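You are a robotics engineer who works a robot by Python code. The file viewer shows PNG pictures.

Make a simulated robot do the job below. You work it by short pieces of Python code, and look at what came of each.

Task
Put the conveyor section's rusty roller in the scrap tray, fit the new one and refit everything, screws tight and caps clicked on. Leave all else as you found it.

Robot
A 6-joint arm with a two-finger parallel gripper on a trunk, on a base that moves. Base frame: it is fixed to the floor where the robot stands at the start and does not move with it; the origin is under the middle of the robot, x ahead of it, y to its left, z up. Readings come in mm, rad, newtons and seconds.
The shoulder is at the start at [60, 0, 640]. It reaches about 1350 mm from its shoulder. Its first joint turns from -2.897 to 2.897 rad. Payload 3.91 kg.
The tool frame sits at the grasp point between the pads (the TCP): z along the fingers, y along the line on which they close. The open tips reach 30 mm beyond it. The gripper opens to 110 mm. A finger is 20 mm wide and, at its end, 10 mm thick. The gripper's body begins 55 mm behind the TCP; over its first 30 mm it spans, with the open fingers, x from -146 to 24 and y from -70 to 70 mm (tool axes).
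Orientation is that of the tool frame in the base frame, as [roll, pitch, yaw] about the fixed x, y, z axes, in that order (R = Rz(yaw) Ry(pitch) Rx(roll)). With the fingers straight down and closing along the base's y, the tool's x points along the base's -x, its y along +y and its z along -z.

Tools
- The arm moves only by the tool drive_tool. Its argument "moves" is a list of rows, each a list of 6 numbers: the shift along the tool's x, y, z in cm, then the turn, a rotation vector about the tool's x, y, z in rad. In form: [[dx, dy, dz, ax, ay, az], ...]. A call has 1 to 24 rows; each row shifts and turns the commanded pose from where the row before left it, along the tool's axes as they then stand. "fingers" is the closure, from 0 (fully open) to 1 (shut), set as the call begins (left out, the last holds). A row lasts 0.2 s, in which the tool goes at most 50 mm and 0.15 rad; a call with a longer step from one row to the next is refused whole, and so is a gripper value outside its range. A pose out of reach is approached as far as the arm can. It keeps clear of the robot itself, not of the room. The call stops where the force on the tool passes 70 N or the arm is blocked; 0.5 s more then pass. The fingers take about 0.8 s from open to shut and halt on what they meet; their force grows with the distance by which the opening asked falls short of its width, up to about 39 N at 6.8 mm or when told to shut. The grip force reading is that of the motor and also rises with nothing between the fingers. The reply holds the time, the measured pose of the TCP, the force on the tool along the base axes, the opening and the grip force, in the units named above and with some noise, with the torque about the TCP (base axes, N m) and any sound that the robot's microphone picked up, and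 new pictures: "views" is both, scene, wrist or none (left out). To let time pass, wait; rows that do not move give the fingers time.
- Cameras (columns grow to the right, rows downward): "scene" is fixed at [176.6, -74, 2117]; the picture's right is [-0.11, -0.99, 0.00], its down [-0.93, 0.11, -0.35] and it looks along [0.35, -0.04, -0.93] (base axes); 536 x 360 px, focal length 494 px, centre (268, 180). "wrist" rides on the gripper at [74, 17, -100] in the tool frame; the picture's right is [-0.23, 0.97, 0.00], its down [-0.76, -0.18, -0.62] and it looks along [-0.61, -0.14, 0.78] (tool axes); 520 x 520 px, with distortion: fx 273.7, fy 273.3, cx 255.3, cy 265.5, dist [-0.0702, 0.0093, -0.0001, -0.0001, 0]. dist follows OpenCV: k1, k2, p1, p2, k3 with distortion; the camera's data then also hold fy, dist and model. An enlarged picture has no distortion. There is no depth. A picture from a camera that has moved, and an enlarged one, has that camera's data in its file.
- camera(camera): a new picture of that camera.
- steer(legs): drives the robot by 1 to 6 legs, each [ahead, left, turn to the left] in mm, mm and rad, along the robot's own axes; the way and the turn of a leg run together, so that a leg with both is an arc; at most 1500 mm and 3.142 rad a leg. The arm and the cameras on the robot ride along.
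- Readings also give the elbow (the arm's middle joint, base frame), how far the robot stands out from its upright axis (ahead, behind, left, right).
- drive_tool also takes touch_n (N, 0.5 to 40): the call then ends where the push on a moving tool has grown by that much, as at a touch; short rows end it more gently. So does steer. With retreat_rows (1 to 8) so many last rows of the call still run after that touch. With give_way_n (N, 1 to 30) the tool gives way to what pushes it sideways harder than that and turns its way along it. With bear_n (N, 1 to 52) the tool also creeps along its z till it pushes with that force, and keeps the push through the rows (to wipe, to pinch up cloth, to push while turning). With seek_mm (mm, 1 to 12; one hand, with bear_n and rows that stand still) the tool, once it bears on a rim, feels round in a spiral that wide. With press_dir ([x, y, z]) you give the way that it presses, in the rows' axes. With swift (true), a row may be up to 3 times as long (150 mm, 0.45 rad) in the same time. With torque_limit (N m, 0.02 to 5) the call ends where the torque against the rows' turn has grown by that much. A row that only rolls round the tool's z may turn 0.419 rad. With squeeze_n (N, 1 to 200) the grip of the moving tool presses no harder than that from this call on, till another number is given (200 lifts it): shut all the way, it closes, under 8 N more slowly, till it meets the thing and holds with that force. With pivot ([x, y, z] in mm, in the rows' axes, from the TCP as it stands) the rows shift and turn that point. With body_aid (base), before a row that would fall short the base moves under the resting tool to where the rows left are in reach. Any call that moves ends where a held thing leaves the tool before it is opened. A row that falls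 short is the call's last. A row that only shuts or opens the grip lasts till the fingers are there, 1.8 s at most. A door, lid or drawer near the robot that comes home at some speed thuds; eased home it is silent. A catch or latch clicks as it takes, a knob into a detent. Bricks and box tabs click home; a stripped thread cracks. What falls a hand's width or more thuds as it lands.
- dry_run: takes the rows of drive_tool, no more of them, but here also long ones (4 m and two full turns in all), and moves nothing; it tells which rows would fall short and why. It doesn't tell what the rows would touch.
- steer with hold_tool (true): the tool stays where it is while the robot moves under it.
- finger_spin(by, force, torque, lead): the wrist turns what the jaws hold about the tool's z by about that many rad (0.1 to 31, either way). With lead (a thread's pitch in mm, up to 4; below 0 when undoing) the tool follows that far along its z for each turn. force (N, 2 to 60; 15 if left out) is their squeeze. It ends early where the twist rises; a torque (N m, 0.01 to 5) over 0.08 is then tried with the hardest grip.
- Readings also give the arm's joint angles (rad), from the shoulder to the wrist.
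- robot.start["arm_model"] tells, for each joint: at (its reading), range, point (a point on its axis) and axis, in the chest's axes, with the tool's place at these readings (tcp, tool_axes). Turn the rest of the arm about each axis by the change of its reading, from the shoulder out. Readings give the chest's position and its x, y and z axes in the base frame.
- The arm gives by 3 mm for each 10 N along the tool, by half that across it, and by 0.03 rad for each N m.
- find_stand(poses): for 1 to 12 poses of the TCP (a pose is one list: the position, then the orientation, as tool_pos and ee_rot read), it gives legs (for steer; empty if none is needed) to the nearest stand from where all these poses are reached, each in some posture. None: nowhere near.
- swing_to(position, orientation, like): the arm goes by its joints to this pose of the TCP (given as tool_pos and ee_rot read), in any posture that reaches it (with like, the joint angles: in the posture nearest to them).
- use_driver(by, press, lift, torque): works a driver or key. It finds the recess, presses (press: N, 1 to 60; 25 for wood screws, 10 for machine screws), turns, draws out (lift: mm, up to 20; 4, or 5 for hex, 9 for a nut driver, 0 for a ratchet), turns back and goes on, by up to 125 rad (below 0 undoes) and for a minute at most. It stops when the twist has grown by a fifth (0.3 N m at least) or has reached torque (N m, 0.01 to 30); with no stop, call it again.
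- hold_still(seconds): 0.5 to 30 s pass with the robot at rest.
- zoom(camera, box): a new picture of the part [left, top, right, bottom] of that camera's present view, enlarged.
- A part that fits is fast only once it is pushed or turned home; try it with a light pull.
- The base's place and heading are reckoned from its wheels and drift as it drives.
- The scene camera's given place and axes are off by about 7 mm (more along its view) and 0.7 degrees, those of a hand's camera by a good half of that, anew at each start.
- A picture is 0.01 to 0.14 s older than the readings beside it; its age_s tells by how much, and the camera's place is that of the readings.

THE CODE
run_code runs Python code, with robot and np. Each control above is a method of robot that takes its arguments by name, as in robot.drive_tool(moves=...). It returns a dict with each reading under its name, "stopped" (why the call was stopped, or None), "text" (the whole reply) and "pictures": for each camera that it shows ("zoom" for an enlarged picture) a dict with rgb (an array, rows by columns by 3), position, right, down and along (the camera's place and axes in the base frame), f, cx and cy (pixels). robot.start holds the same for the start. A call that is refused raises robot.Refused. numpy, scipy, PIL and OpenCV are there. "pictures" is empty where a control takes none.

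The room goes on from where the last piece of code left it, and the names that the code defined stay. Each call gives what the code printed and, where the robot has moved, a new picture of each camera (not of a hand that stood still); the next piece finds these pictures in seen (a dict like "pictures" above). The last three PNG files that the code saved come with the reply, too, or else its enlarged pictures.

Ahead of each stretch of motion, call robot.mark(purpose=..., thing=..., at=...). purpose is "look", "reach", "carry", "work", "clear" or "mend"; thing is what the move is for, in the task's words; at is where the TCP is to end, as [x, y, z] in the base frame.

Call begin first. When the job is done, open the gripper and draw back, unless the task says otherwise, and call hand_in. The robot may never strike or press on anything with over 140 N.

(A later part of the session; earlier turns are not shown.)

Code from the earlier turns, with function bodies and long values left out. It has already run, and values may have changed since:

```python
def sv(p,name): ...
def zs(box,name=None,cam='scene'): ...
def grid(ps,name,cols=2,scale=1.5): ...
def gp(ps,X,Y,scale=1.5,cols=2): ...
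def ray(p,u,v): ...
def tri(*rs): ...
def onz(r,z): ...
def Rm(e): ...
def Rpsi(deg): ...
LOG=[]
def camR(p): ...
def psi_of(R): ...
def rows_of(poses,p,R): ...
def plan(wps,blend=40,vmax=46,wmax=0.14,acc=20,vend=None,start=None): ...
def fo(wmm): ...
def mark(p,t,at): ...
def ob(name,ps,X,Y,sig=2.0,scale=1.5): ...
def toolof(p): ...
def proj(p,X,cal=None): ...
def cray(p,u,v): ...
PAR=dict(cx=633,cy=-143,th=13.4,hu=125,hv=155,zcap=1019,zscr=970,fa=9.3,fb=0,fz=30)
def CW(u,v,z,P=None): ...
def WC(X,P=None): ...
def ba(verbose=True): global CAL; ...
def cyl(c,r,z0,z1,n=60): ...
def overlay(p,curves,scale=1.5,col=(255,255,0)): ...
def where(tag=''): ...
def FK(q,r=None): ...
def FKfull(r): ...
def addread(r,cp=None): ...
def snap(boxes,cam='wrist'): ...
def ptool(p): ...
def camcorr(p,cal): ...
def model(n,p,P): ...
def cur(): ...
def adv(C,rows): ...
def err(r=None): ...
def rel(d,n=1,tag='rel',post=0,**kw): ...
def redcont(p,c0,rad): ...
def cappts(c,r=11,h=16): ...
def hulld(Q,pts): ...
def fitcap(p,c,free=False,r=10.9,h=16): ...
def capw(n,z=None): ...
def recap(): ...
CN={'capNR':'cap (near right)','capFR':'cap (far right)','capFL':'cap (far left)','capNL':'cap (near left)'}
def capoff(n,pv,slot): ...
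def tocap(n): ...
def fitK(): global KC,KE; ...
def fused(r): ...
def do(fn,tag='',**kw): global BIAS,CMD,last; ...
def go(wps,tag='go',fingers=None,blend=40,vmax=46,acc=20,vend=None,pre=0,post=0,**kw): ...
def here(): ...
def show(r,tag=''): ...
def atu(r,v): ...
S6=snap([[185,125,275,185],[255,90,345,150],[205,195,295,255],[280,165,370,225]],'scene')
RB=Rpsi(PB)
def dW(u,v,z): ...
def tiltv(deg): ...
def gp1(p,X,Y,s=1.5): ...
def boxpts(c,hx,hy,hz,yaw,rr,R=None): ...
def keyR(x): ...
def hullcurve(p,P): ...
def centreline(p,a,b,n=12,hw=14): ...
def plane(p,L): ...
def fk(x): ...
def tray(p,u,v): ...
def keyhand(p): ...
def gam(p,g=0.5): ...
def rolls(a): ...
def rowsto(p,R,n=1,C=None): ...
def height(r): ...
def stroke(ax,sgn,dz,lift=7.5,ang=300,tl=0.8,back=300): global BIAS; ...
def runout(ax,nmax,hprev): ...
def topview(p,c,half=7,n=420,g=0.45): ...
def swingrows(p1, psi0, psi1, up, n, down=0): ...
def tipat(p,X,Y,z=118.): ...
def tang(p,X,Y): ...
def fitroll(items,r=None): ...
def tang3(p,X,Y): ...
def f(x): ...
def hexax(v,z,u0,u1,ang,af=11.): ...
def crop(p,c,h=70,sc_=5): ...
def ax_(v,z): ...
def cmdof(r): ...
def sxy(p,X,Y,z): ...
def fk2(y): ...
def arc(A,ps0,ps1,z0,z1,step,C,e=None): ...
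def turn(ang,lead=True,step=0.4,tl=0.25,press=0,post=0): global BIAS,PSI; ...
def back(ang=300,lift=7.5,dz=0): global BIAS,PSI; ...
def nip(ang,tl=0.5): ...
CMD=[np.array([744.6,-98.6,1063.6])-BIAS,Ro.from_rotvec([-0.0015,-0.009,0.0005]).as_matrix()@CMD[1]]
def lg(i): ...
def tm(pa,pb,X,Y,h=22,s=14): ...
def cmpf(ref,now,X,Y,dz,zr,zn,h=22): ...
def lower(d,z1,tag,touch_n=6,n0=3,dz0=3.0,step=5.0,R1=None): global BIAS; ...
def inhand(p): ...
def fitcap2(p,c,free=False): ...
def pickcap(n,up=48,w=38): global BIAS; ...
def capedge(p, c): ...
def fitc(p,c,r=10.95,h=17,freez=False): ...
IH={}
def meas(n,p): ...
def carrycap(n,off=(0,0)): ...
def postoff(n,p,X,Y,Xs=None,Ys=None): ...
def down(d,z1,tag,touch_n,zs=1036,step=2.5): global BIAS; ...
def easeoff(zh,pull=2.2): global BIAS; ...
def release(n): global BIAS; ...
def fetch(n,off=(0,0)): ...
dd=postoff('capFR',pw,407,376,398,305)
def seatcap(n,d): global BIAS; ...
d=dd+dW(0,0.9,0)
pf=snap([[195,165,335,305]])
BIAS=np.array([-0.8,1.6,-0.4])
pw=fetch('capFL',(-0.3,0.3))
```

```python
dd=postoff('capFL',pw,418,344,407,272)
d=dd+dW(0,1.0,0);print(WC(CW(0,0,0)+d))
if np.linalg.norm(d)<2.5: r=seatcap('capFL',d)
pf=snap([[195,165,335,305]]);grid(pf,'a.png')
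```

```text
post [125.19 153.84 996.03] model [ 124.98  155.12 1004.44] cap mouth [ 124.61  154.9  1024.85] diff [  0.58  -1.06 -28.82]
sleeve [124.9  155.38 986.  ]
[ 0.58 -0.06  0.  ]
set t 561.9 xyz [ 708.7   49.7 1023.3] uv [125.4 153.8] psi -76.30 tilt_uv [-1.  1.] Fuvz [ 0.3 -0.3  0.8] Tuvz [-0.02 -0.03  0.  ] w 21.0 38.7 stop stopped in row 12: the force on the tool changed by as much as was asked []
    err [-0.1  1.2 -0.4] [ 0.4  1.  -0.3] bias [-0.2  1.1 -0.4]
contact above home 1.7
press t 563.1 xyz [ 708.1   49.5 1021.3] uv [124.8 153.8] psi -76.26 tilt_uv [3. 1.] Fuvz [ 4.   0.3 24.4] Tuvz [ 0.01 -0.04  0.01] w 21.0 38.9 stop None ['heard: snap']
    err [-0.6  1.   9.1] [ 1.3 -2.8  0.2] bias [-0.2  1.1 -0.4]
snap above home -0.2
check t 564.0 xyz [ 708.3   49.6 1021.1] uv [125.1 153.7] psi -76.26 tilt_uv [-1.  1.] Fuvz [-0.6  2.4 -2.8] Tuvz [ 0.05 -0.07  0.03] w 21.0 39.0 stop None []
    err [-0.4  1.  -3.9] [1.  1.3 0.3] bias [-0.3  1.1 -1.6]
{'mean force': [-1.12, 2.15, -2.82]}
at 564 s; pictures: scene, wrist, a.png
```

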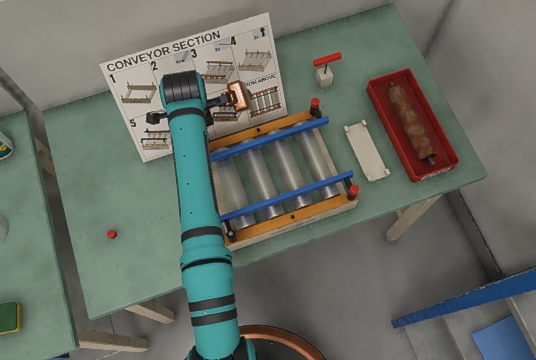

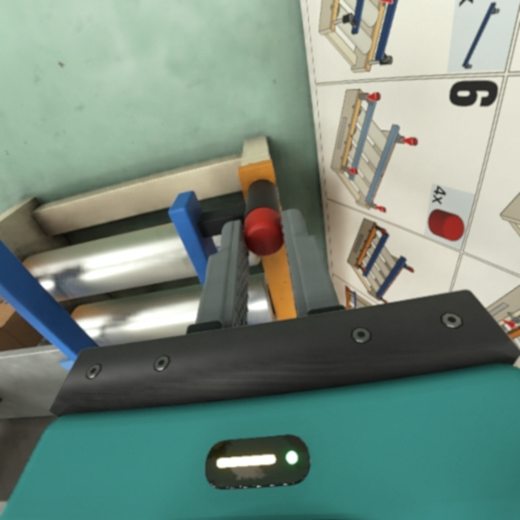

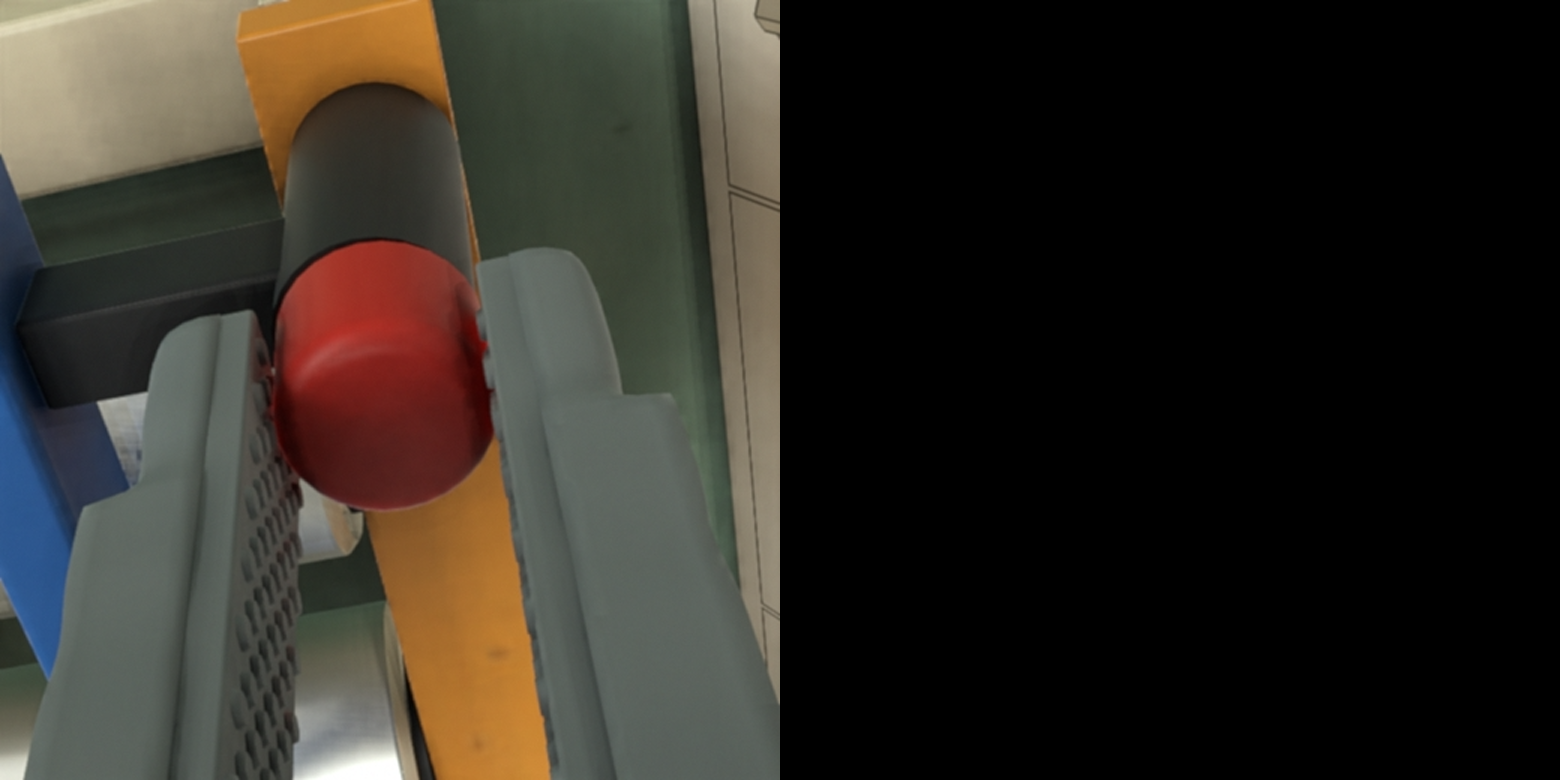

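```python
release('capFL');BIAS=np.array([-0.3,1.1,-0.9])
pw=fetch('capNL',(0,0.6))
```

```text
open t 565.5 xyz [ 708.4   49.9 1021. ] uv [125.2 154. ] psi -76.27 tilt_uv [-0.  1.] Fuvz [ 0.2  0.1 -0.2] Tuvz [-0.02  0.01 -0.04] w 37.9 0.0 stop None []
    err [-0.3  1.3 -4. ] [1.2 0.7 0.1] bias [-0.2  1.2 -1.7]
go t 568.6 xyz [528.3 304.  894.4] uv [ 10.6 443.6] psi -76.19 tilt_uv [-1. -0.] Fuvz [-0.2  0.1  0.9] Tuvz [-0.04 -0.01  0.05] w 37.9 0.0 stop None []
    err [-1.1  1.3 -2.9] [-0.7  1.2  1.6] bias [-0.6  1.2 -1.6]
grip t 569.4 xyz [528.  303.9 894.6] uv [ 10.2 443.7] psi -76.22 tilt_uv [-3. -1.] Fuvz [-0.2  0.3 -0. ] Tuvz [-0.05  0.    0.01] w 20.8 39.5 stop None []
    err [-1.4  1.2 -2.7] [-1.6  2.7  0.9] bias [-0.9  1.2 -2. ]
in hand [-0.39 -0.06 16.87] 0.19 -0.09
go t 573.2 xyz [ 465.6   -7.4 1058.5] uv [-124.2  156. ] psi -76.17 tilt_uv [-2. -0.] Fuvz [ 0.   0.  -0.6] Tuvz [ 0.03 -0.02  0.  ] w 20.8 38.6 stop None []
    err [ 0.1  1.3 -1.1] [-0.9  2.3  1.9] bias [-0.3  1.2 -1.4]
at 573 s; pictures: scene, wrist, a.png
```

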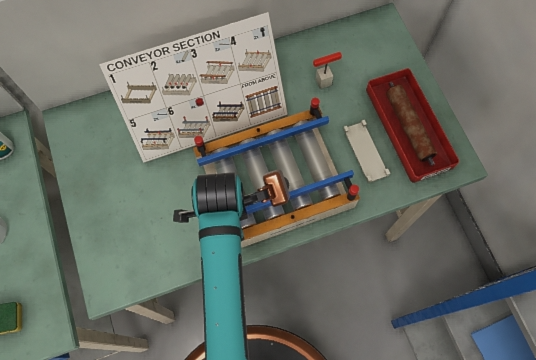

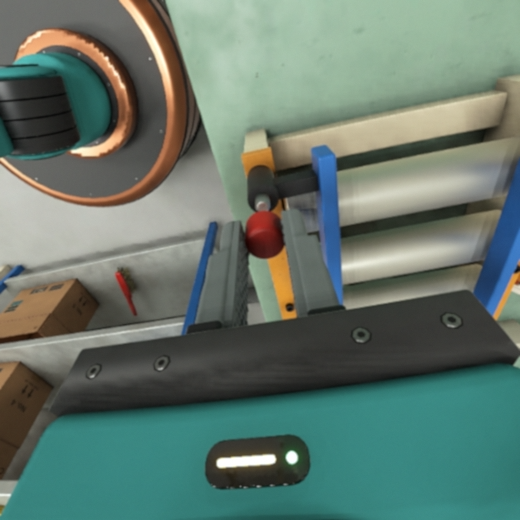

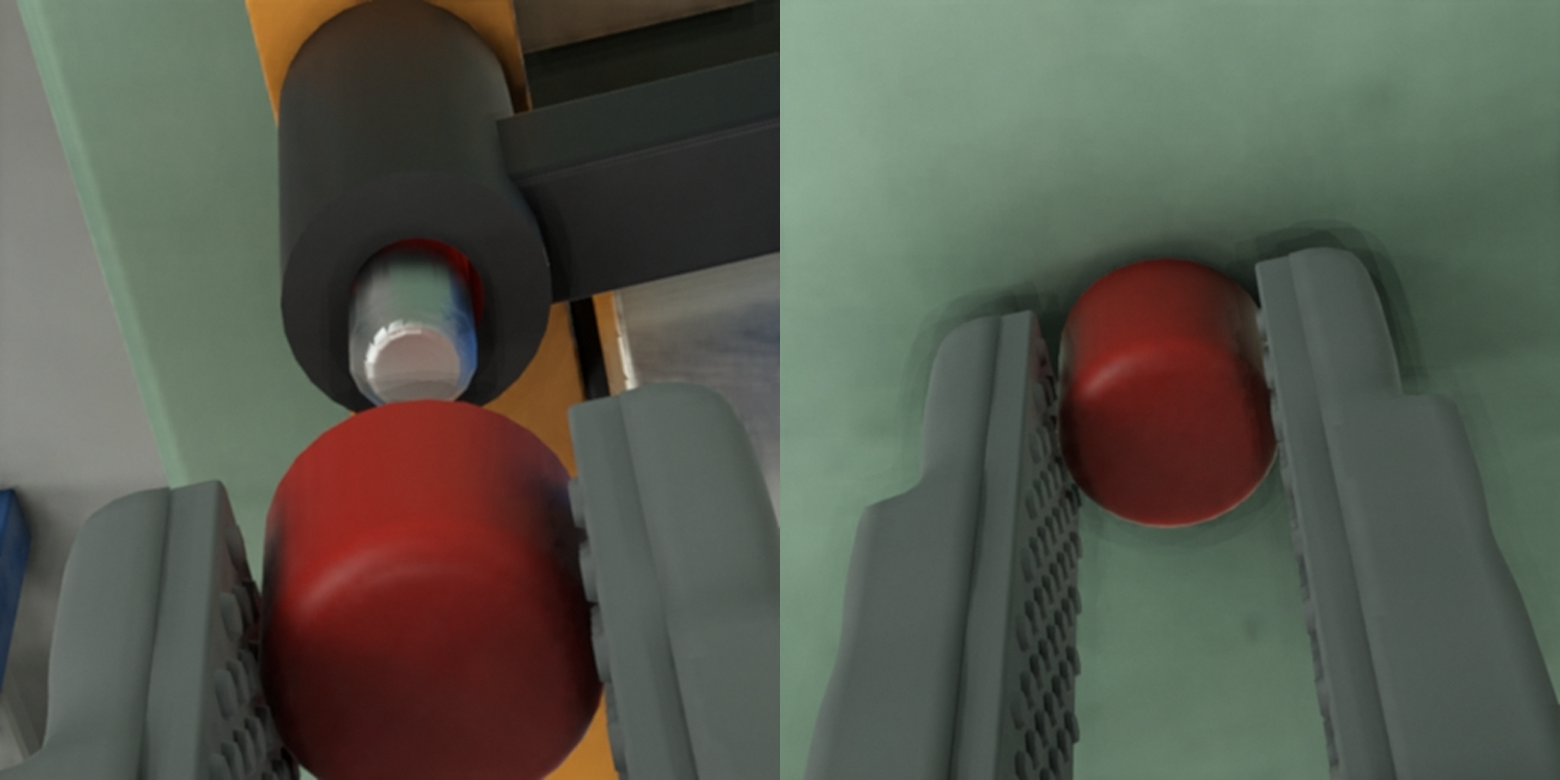

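```python
dd=postoff('capNL',pw,413,375,416,300)
d=dd+dW(0,1.1,0);print(WC(CW(0,0,0)+d))
if np.linalg.norm(d)<2.5: r=seatcap('capNL',d)
pf=snap([[195,165,335,305]]);grid(pf,'a.png')
```

```text
post [-124.68  154.09  996.03] model [-124.98  155.12 1004.44] cap mouth [-124.39  155.64 1024.63] diff [ -0.3   -1.54 -28.59]
sleeve [-123.86  155.56  986.  ]
[-0.3  -0.44  0.  ]
set t 576.5 xyz [ 465.5   -7.5 1022.4] uv [-124.3  155.9] psi -76.18 tilt_uv [-3. -1.] Fuvz [ 0.6 -0.2  1.2] Tuvz [0.03 0.   0.02] w 20.8 39.4 stop stopped in row 13: the force on the tool changed by as much as was asked []
    err [ 0.2  1.6 -1.4] [-1.5  2.2  1.7] bias [-0.3  1.2 -1.4]
contact above home 1.1
press t 577.8 xyz [ 465.    -8.2 1020.4] uv [-125.   155.3] psi -76.25 tilt_uv [ 2. -1.] Fuvz [ 1.7 -1.  25.5] Tuvz [-0.03  0.01 -0.02] w 20.8 39.2 stop None ['heard: snap']
    err [-0.3  0.9  7.4] [-0.6 -2.   0.5] bias [-0.3  1.2 -1.4]
snap above home -0.9
check t 578.7 xyz [ 465.4   -8.1 1021.1] uv [-124.6  155.4] psi -76.23 tilt_uv [-1.  1.] Fuvz [-1.5  0.2 -3.9] Tuvz [-0.03 -0.01 -0.03] w 20.8 39.3 stop None []
    err [ 0.1  1.1 -4.6] [0.7 1.1 0.9] bias [-0.2  1.1 -2.5]
{'mean force': [-1.54, -0.15, -3.92]}
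at 579 s; pictures: scene, wrist, a.png
```

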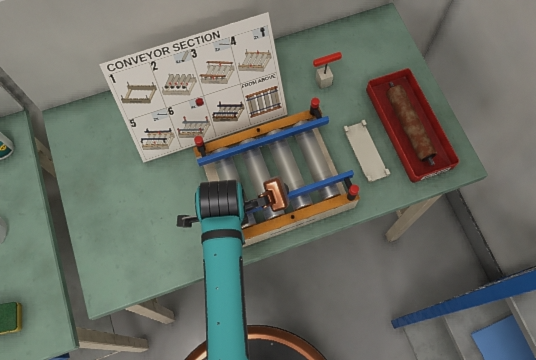

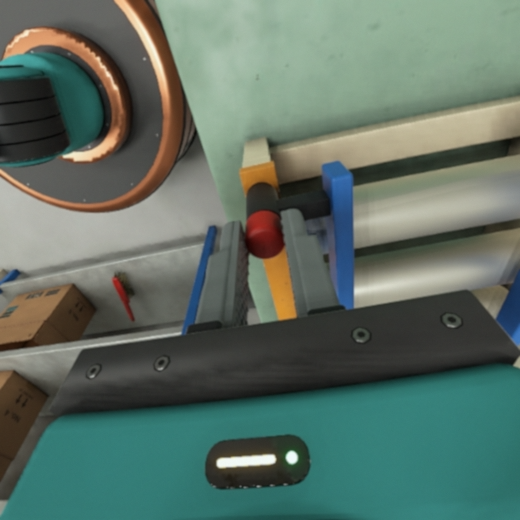

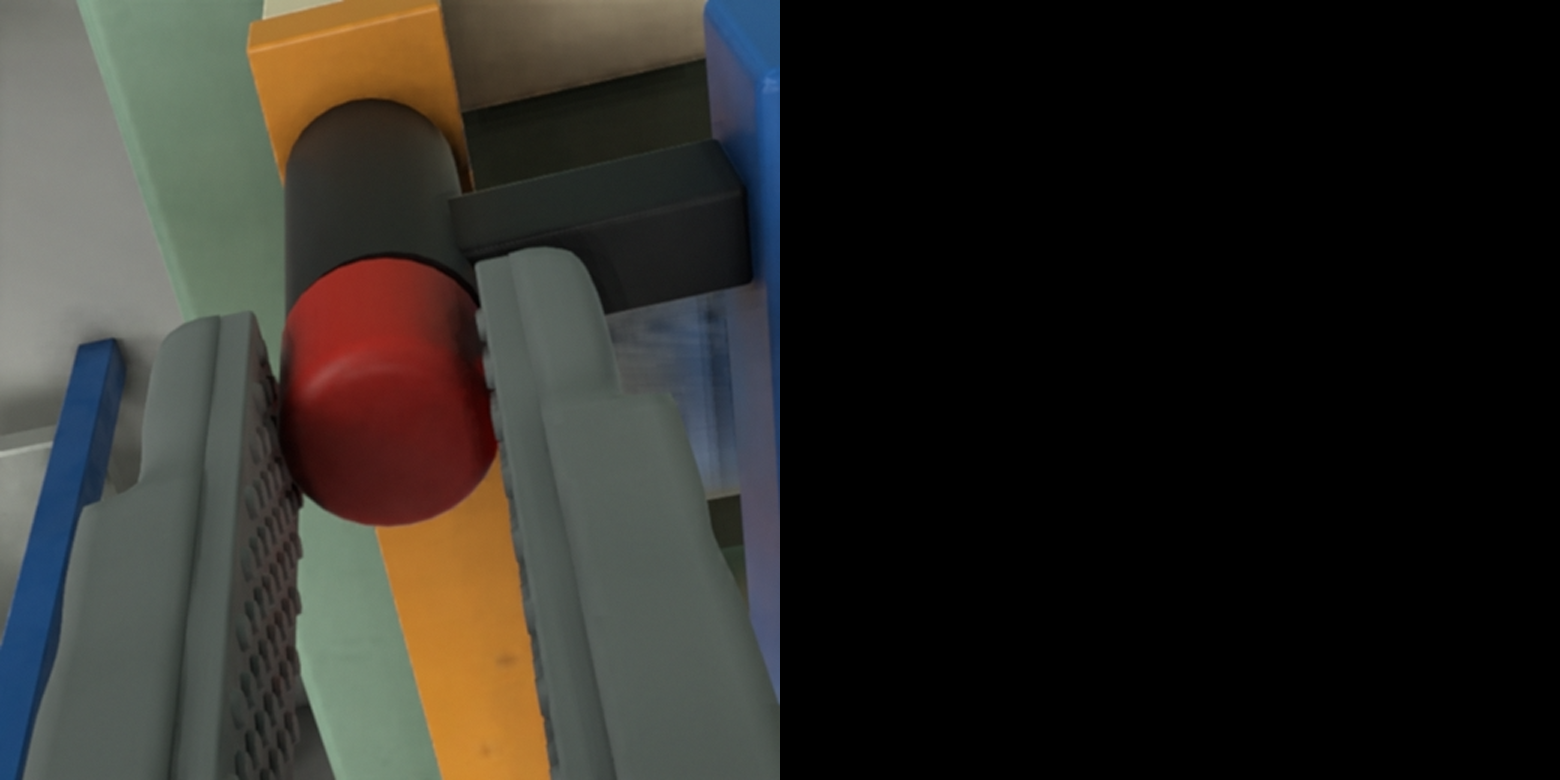

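```python
release('capNL');BIAS=np.array([-0.3,1.1,-1.5])
end=CW(-140,340,1180);mark('clear','conveyor section',end)
p0=here()
rows=plan([(np.r_[p0[:2],1075]-BIAS,RB),(end-BIAS,RB)],25,46,0.14,20,14,CMD)
r=do(robot.drive_tool,'away',moves=rows,fingers=fo(58))
fin=snap([[180,90,380,260],[340,45,490,200]],'scene');grid(fin,'a.png',cols=1,scale=2)
q=snap([[180,125,260,185],[265,88,345,148],[205,195,285,255],[295,160,375,220]],'scene');grid(q,'b.png')
a0=robot.start['pictures']['scene']['rgb'];a1=robot.camera(camera='scene')['pictures']['scene']['rgb'];grid([a0,a1],'c.png',cols=1,scale=2)
```

```text
open t 579.7 xyz [ 465.3   -8.  1021.2] uv [-124.6  155.5] psi -76.20 tilt_uv [-1.  1.] Fuvz [-0.2 -0.3 -0.2] Tuvz [ 0.01 -0.02 -0.03] w 37.9 0.1 stop None []
    err [ 0.   1.1 -4.6] [0.6 1.  1.3] bias [-0.2  1.2 -2.5]
away t 582.0 xyz [ 406.6  169.  1178.9] uv [-139.7  341.4] psi -76.23 tilt_uv [-3. -2.] Fuvz [ 0.1 -0.5  0.2] Tuvz [ 0.04 -0.01 -0.01] w 57.7 0.1 stop None []
    err [-0.4  2.5 -2.6] [-2.9  2.1  0.8] bias [-0.3  1.6 -1.9]
at 582 s; pictures: scene, wrist, a.png, b.png, c.png
```

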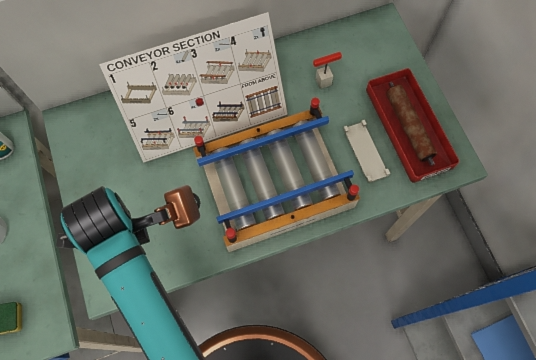

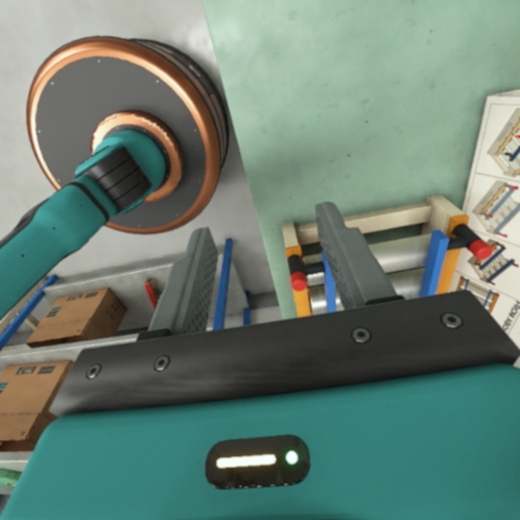

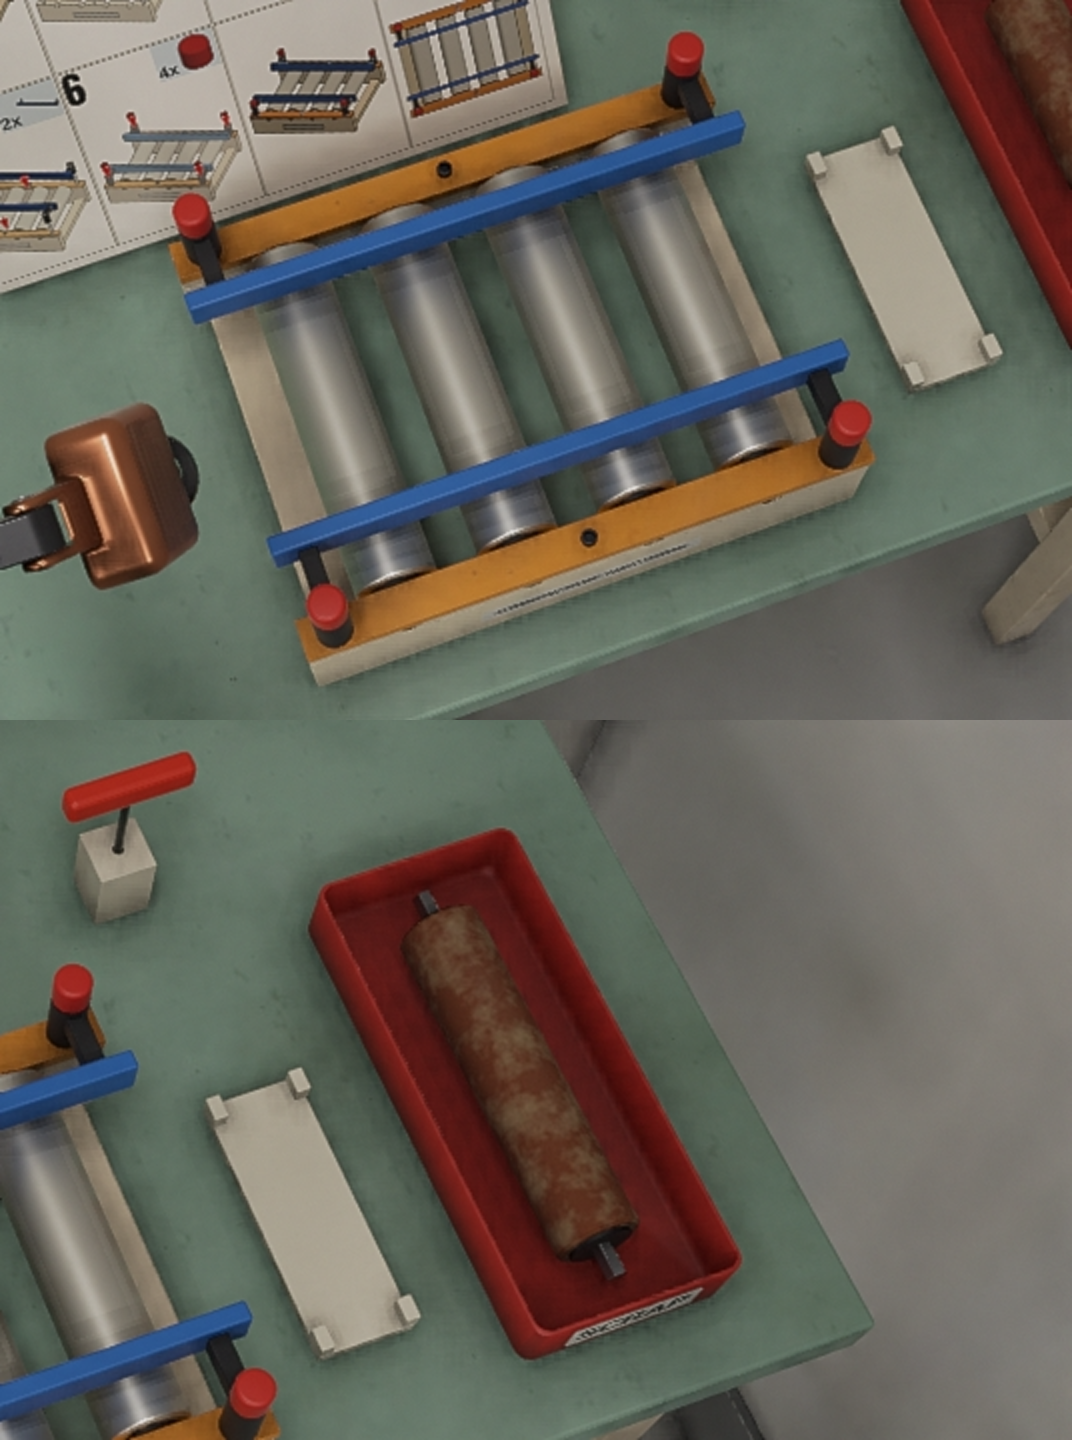

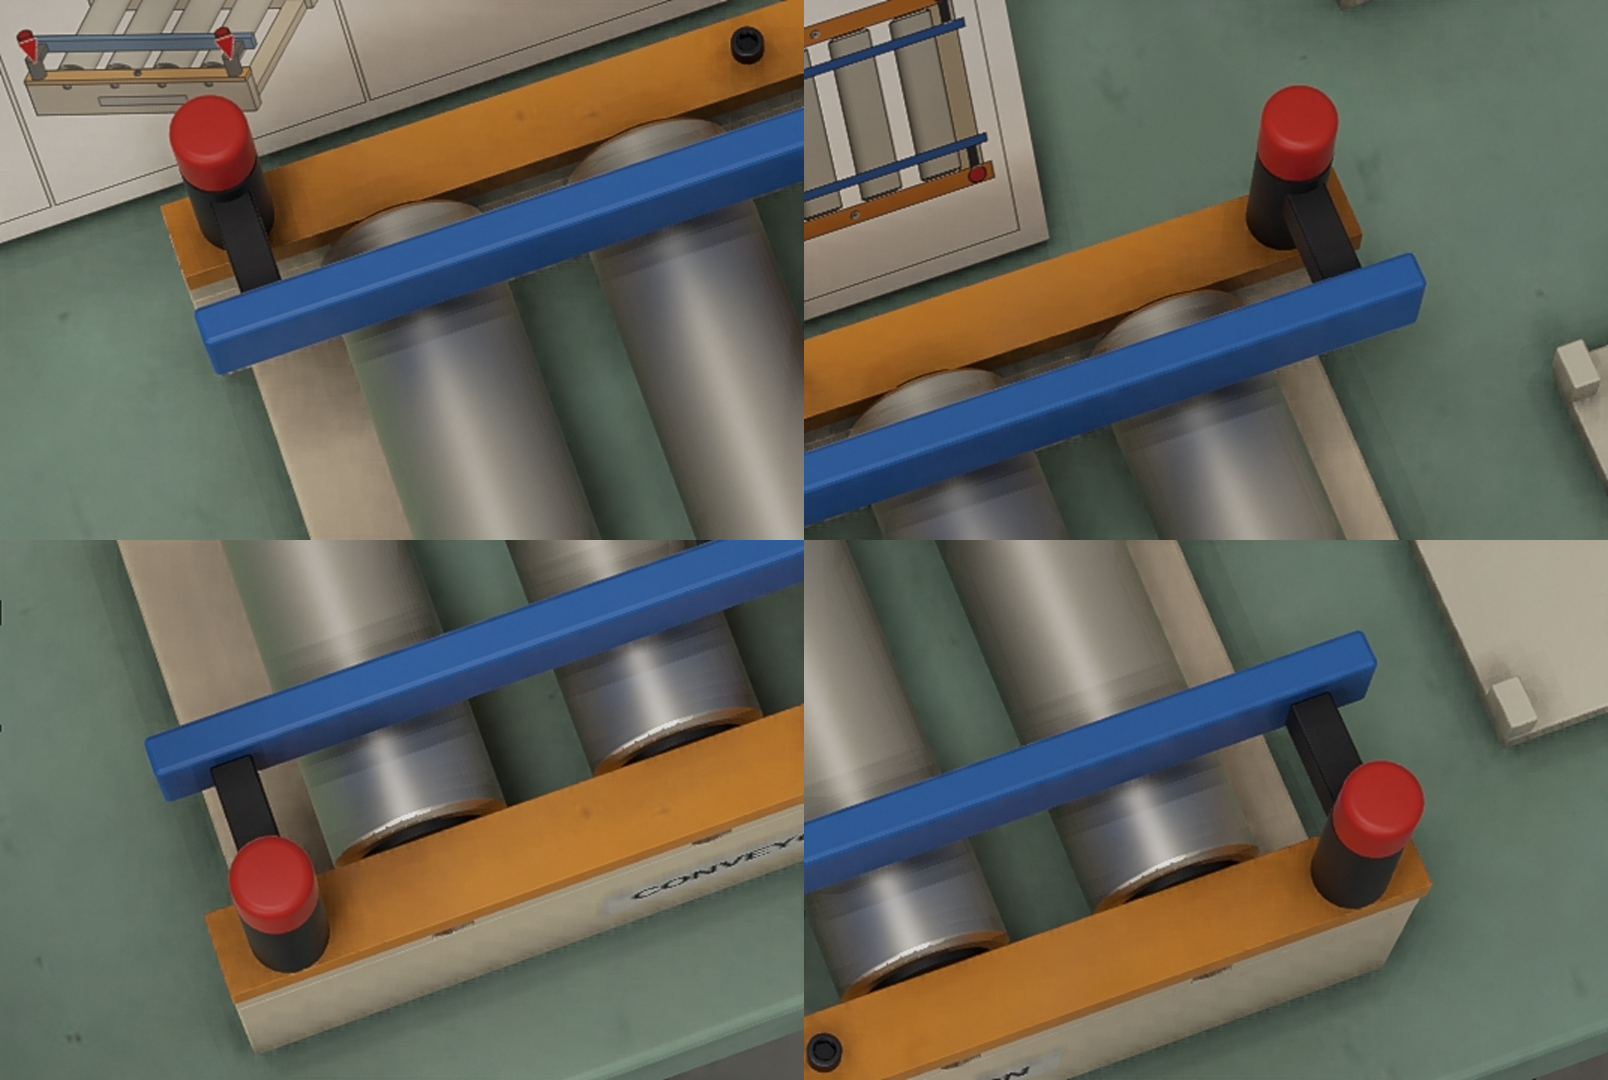

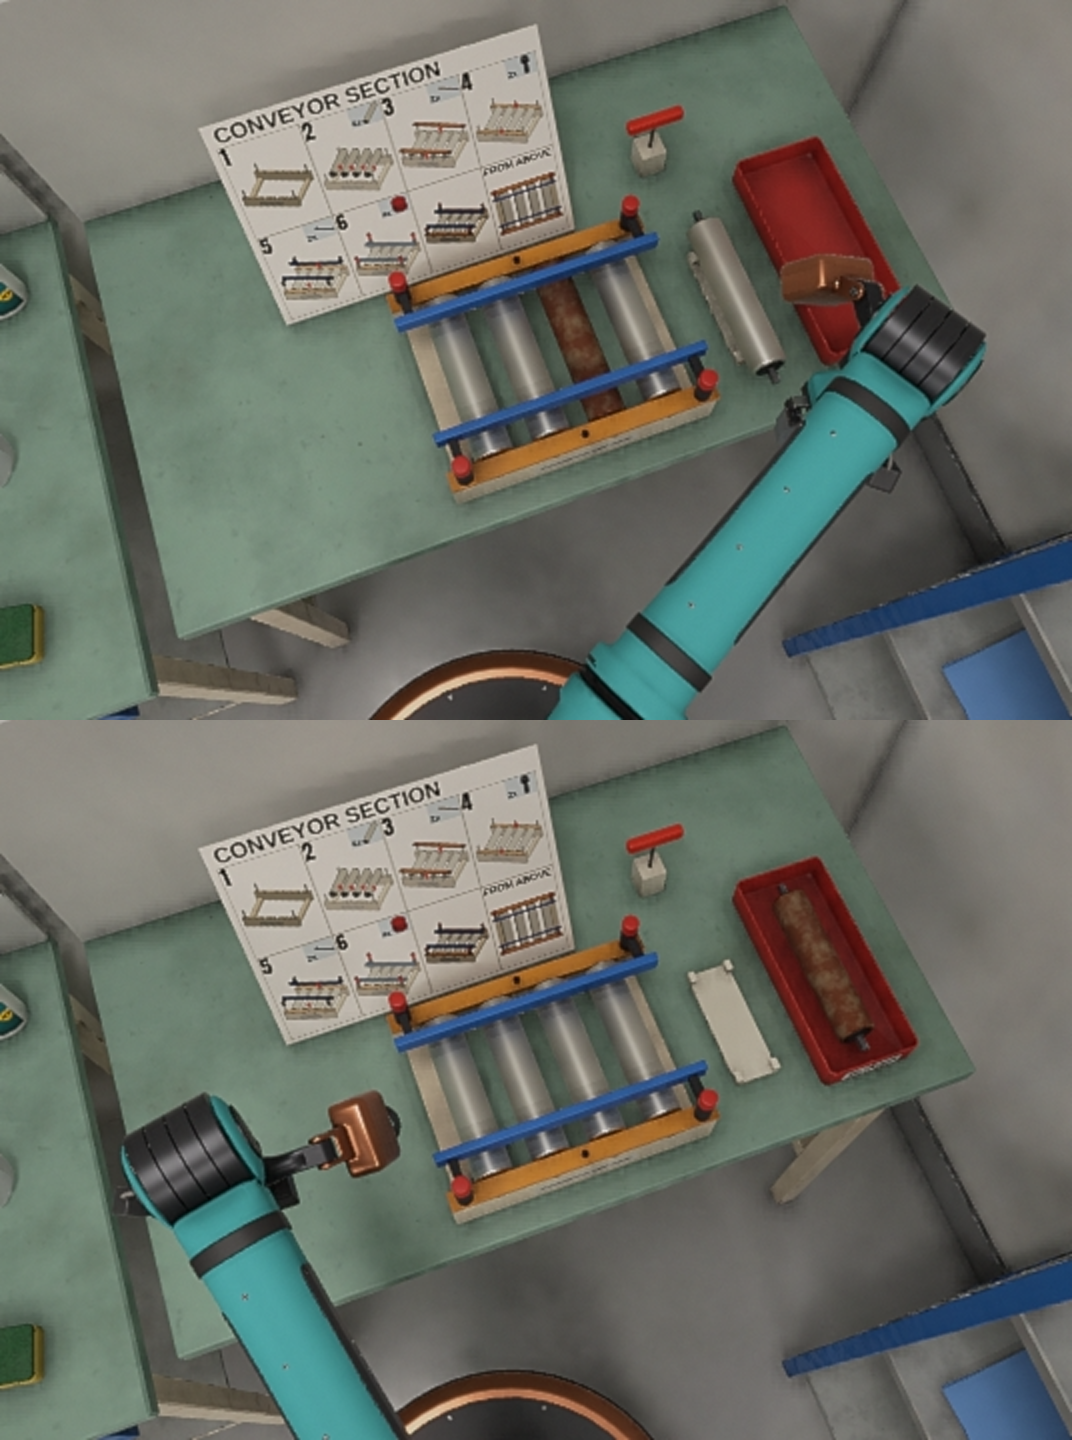

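```python
for n,p in zip(['capFL','capFR','capNL','capNR'],q):
    c,_,e_=fitcap(p,capw(n));print(n,(WC(c)-WC(capw(n))).round(2),round(e_,2))
print('screws',sxy(q[0],747,42,948.6),sxy(q[3],824-804,1050-540,948.6),'orig',sxy(S6[0],655,44,948.6),sxy(S6[3],916-804,1004-540,948.6))
print([(i,l[0],l[2]['heard']) for i,l in enumerate(LOG) if l[2].get('heard')])
print([(i,l[0],l[2]['stopped'][:60]) for i,l in enumerate(LOG) if l[2]['stopped'] and 'as was asked' not in l[2]['stopped']])
print(max(np.linalg.norm(l[2]['ft_force']) for l in LOG))
```

```text
capFL [-0.01 -0.03  0.  ] 0.52
capFR [-0.01  0.1   0.  ] 0.55
capNL [ 0.08 -0.01  0.  ] 0.59
capNR [-0.14  0.17  0.  ] 0.55
screws [125.11  -0.08] [-125.07   -0.02] orig [125.03  -0.02] [-125.16    0.05]
[(4, 'pull', 'pop'), (11, 'pull', 'pop'), (18, 'pull', 'pop'), (25, 'pull', 'pop'), (176, 'press', 'snap'), (183, 'press', 'snap'), (190, 'press', 'snap'), (197, 'press', 'snap')]
[(154, 'turn', 'stopped in row 19: the torque grew by the amount asked; the ')]
25.57772468379469
at 582 s; pictures: none, as the robot has not moved
```

Request:
hand_in()

```text
Handed in.
```

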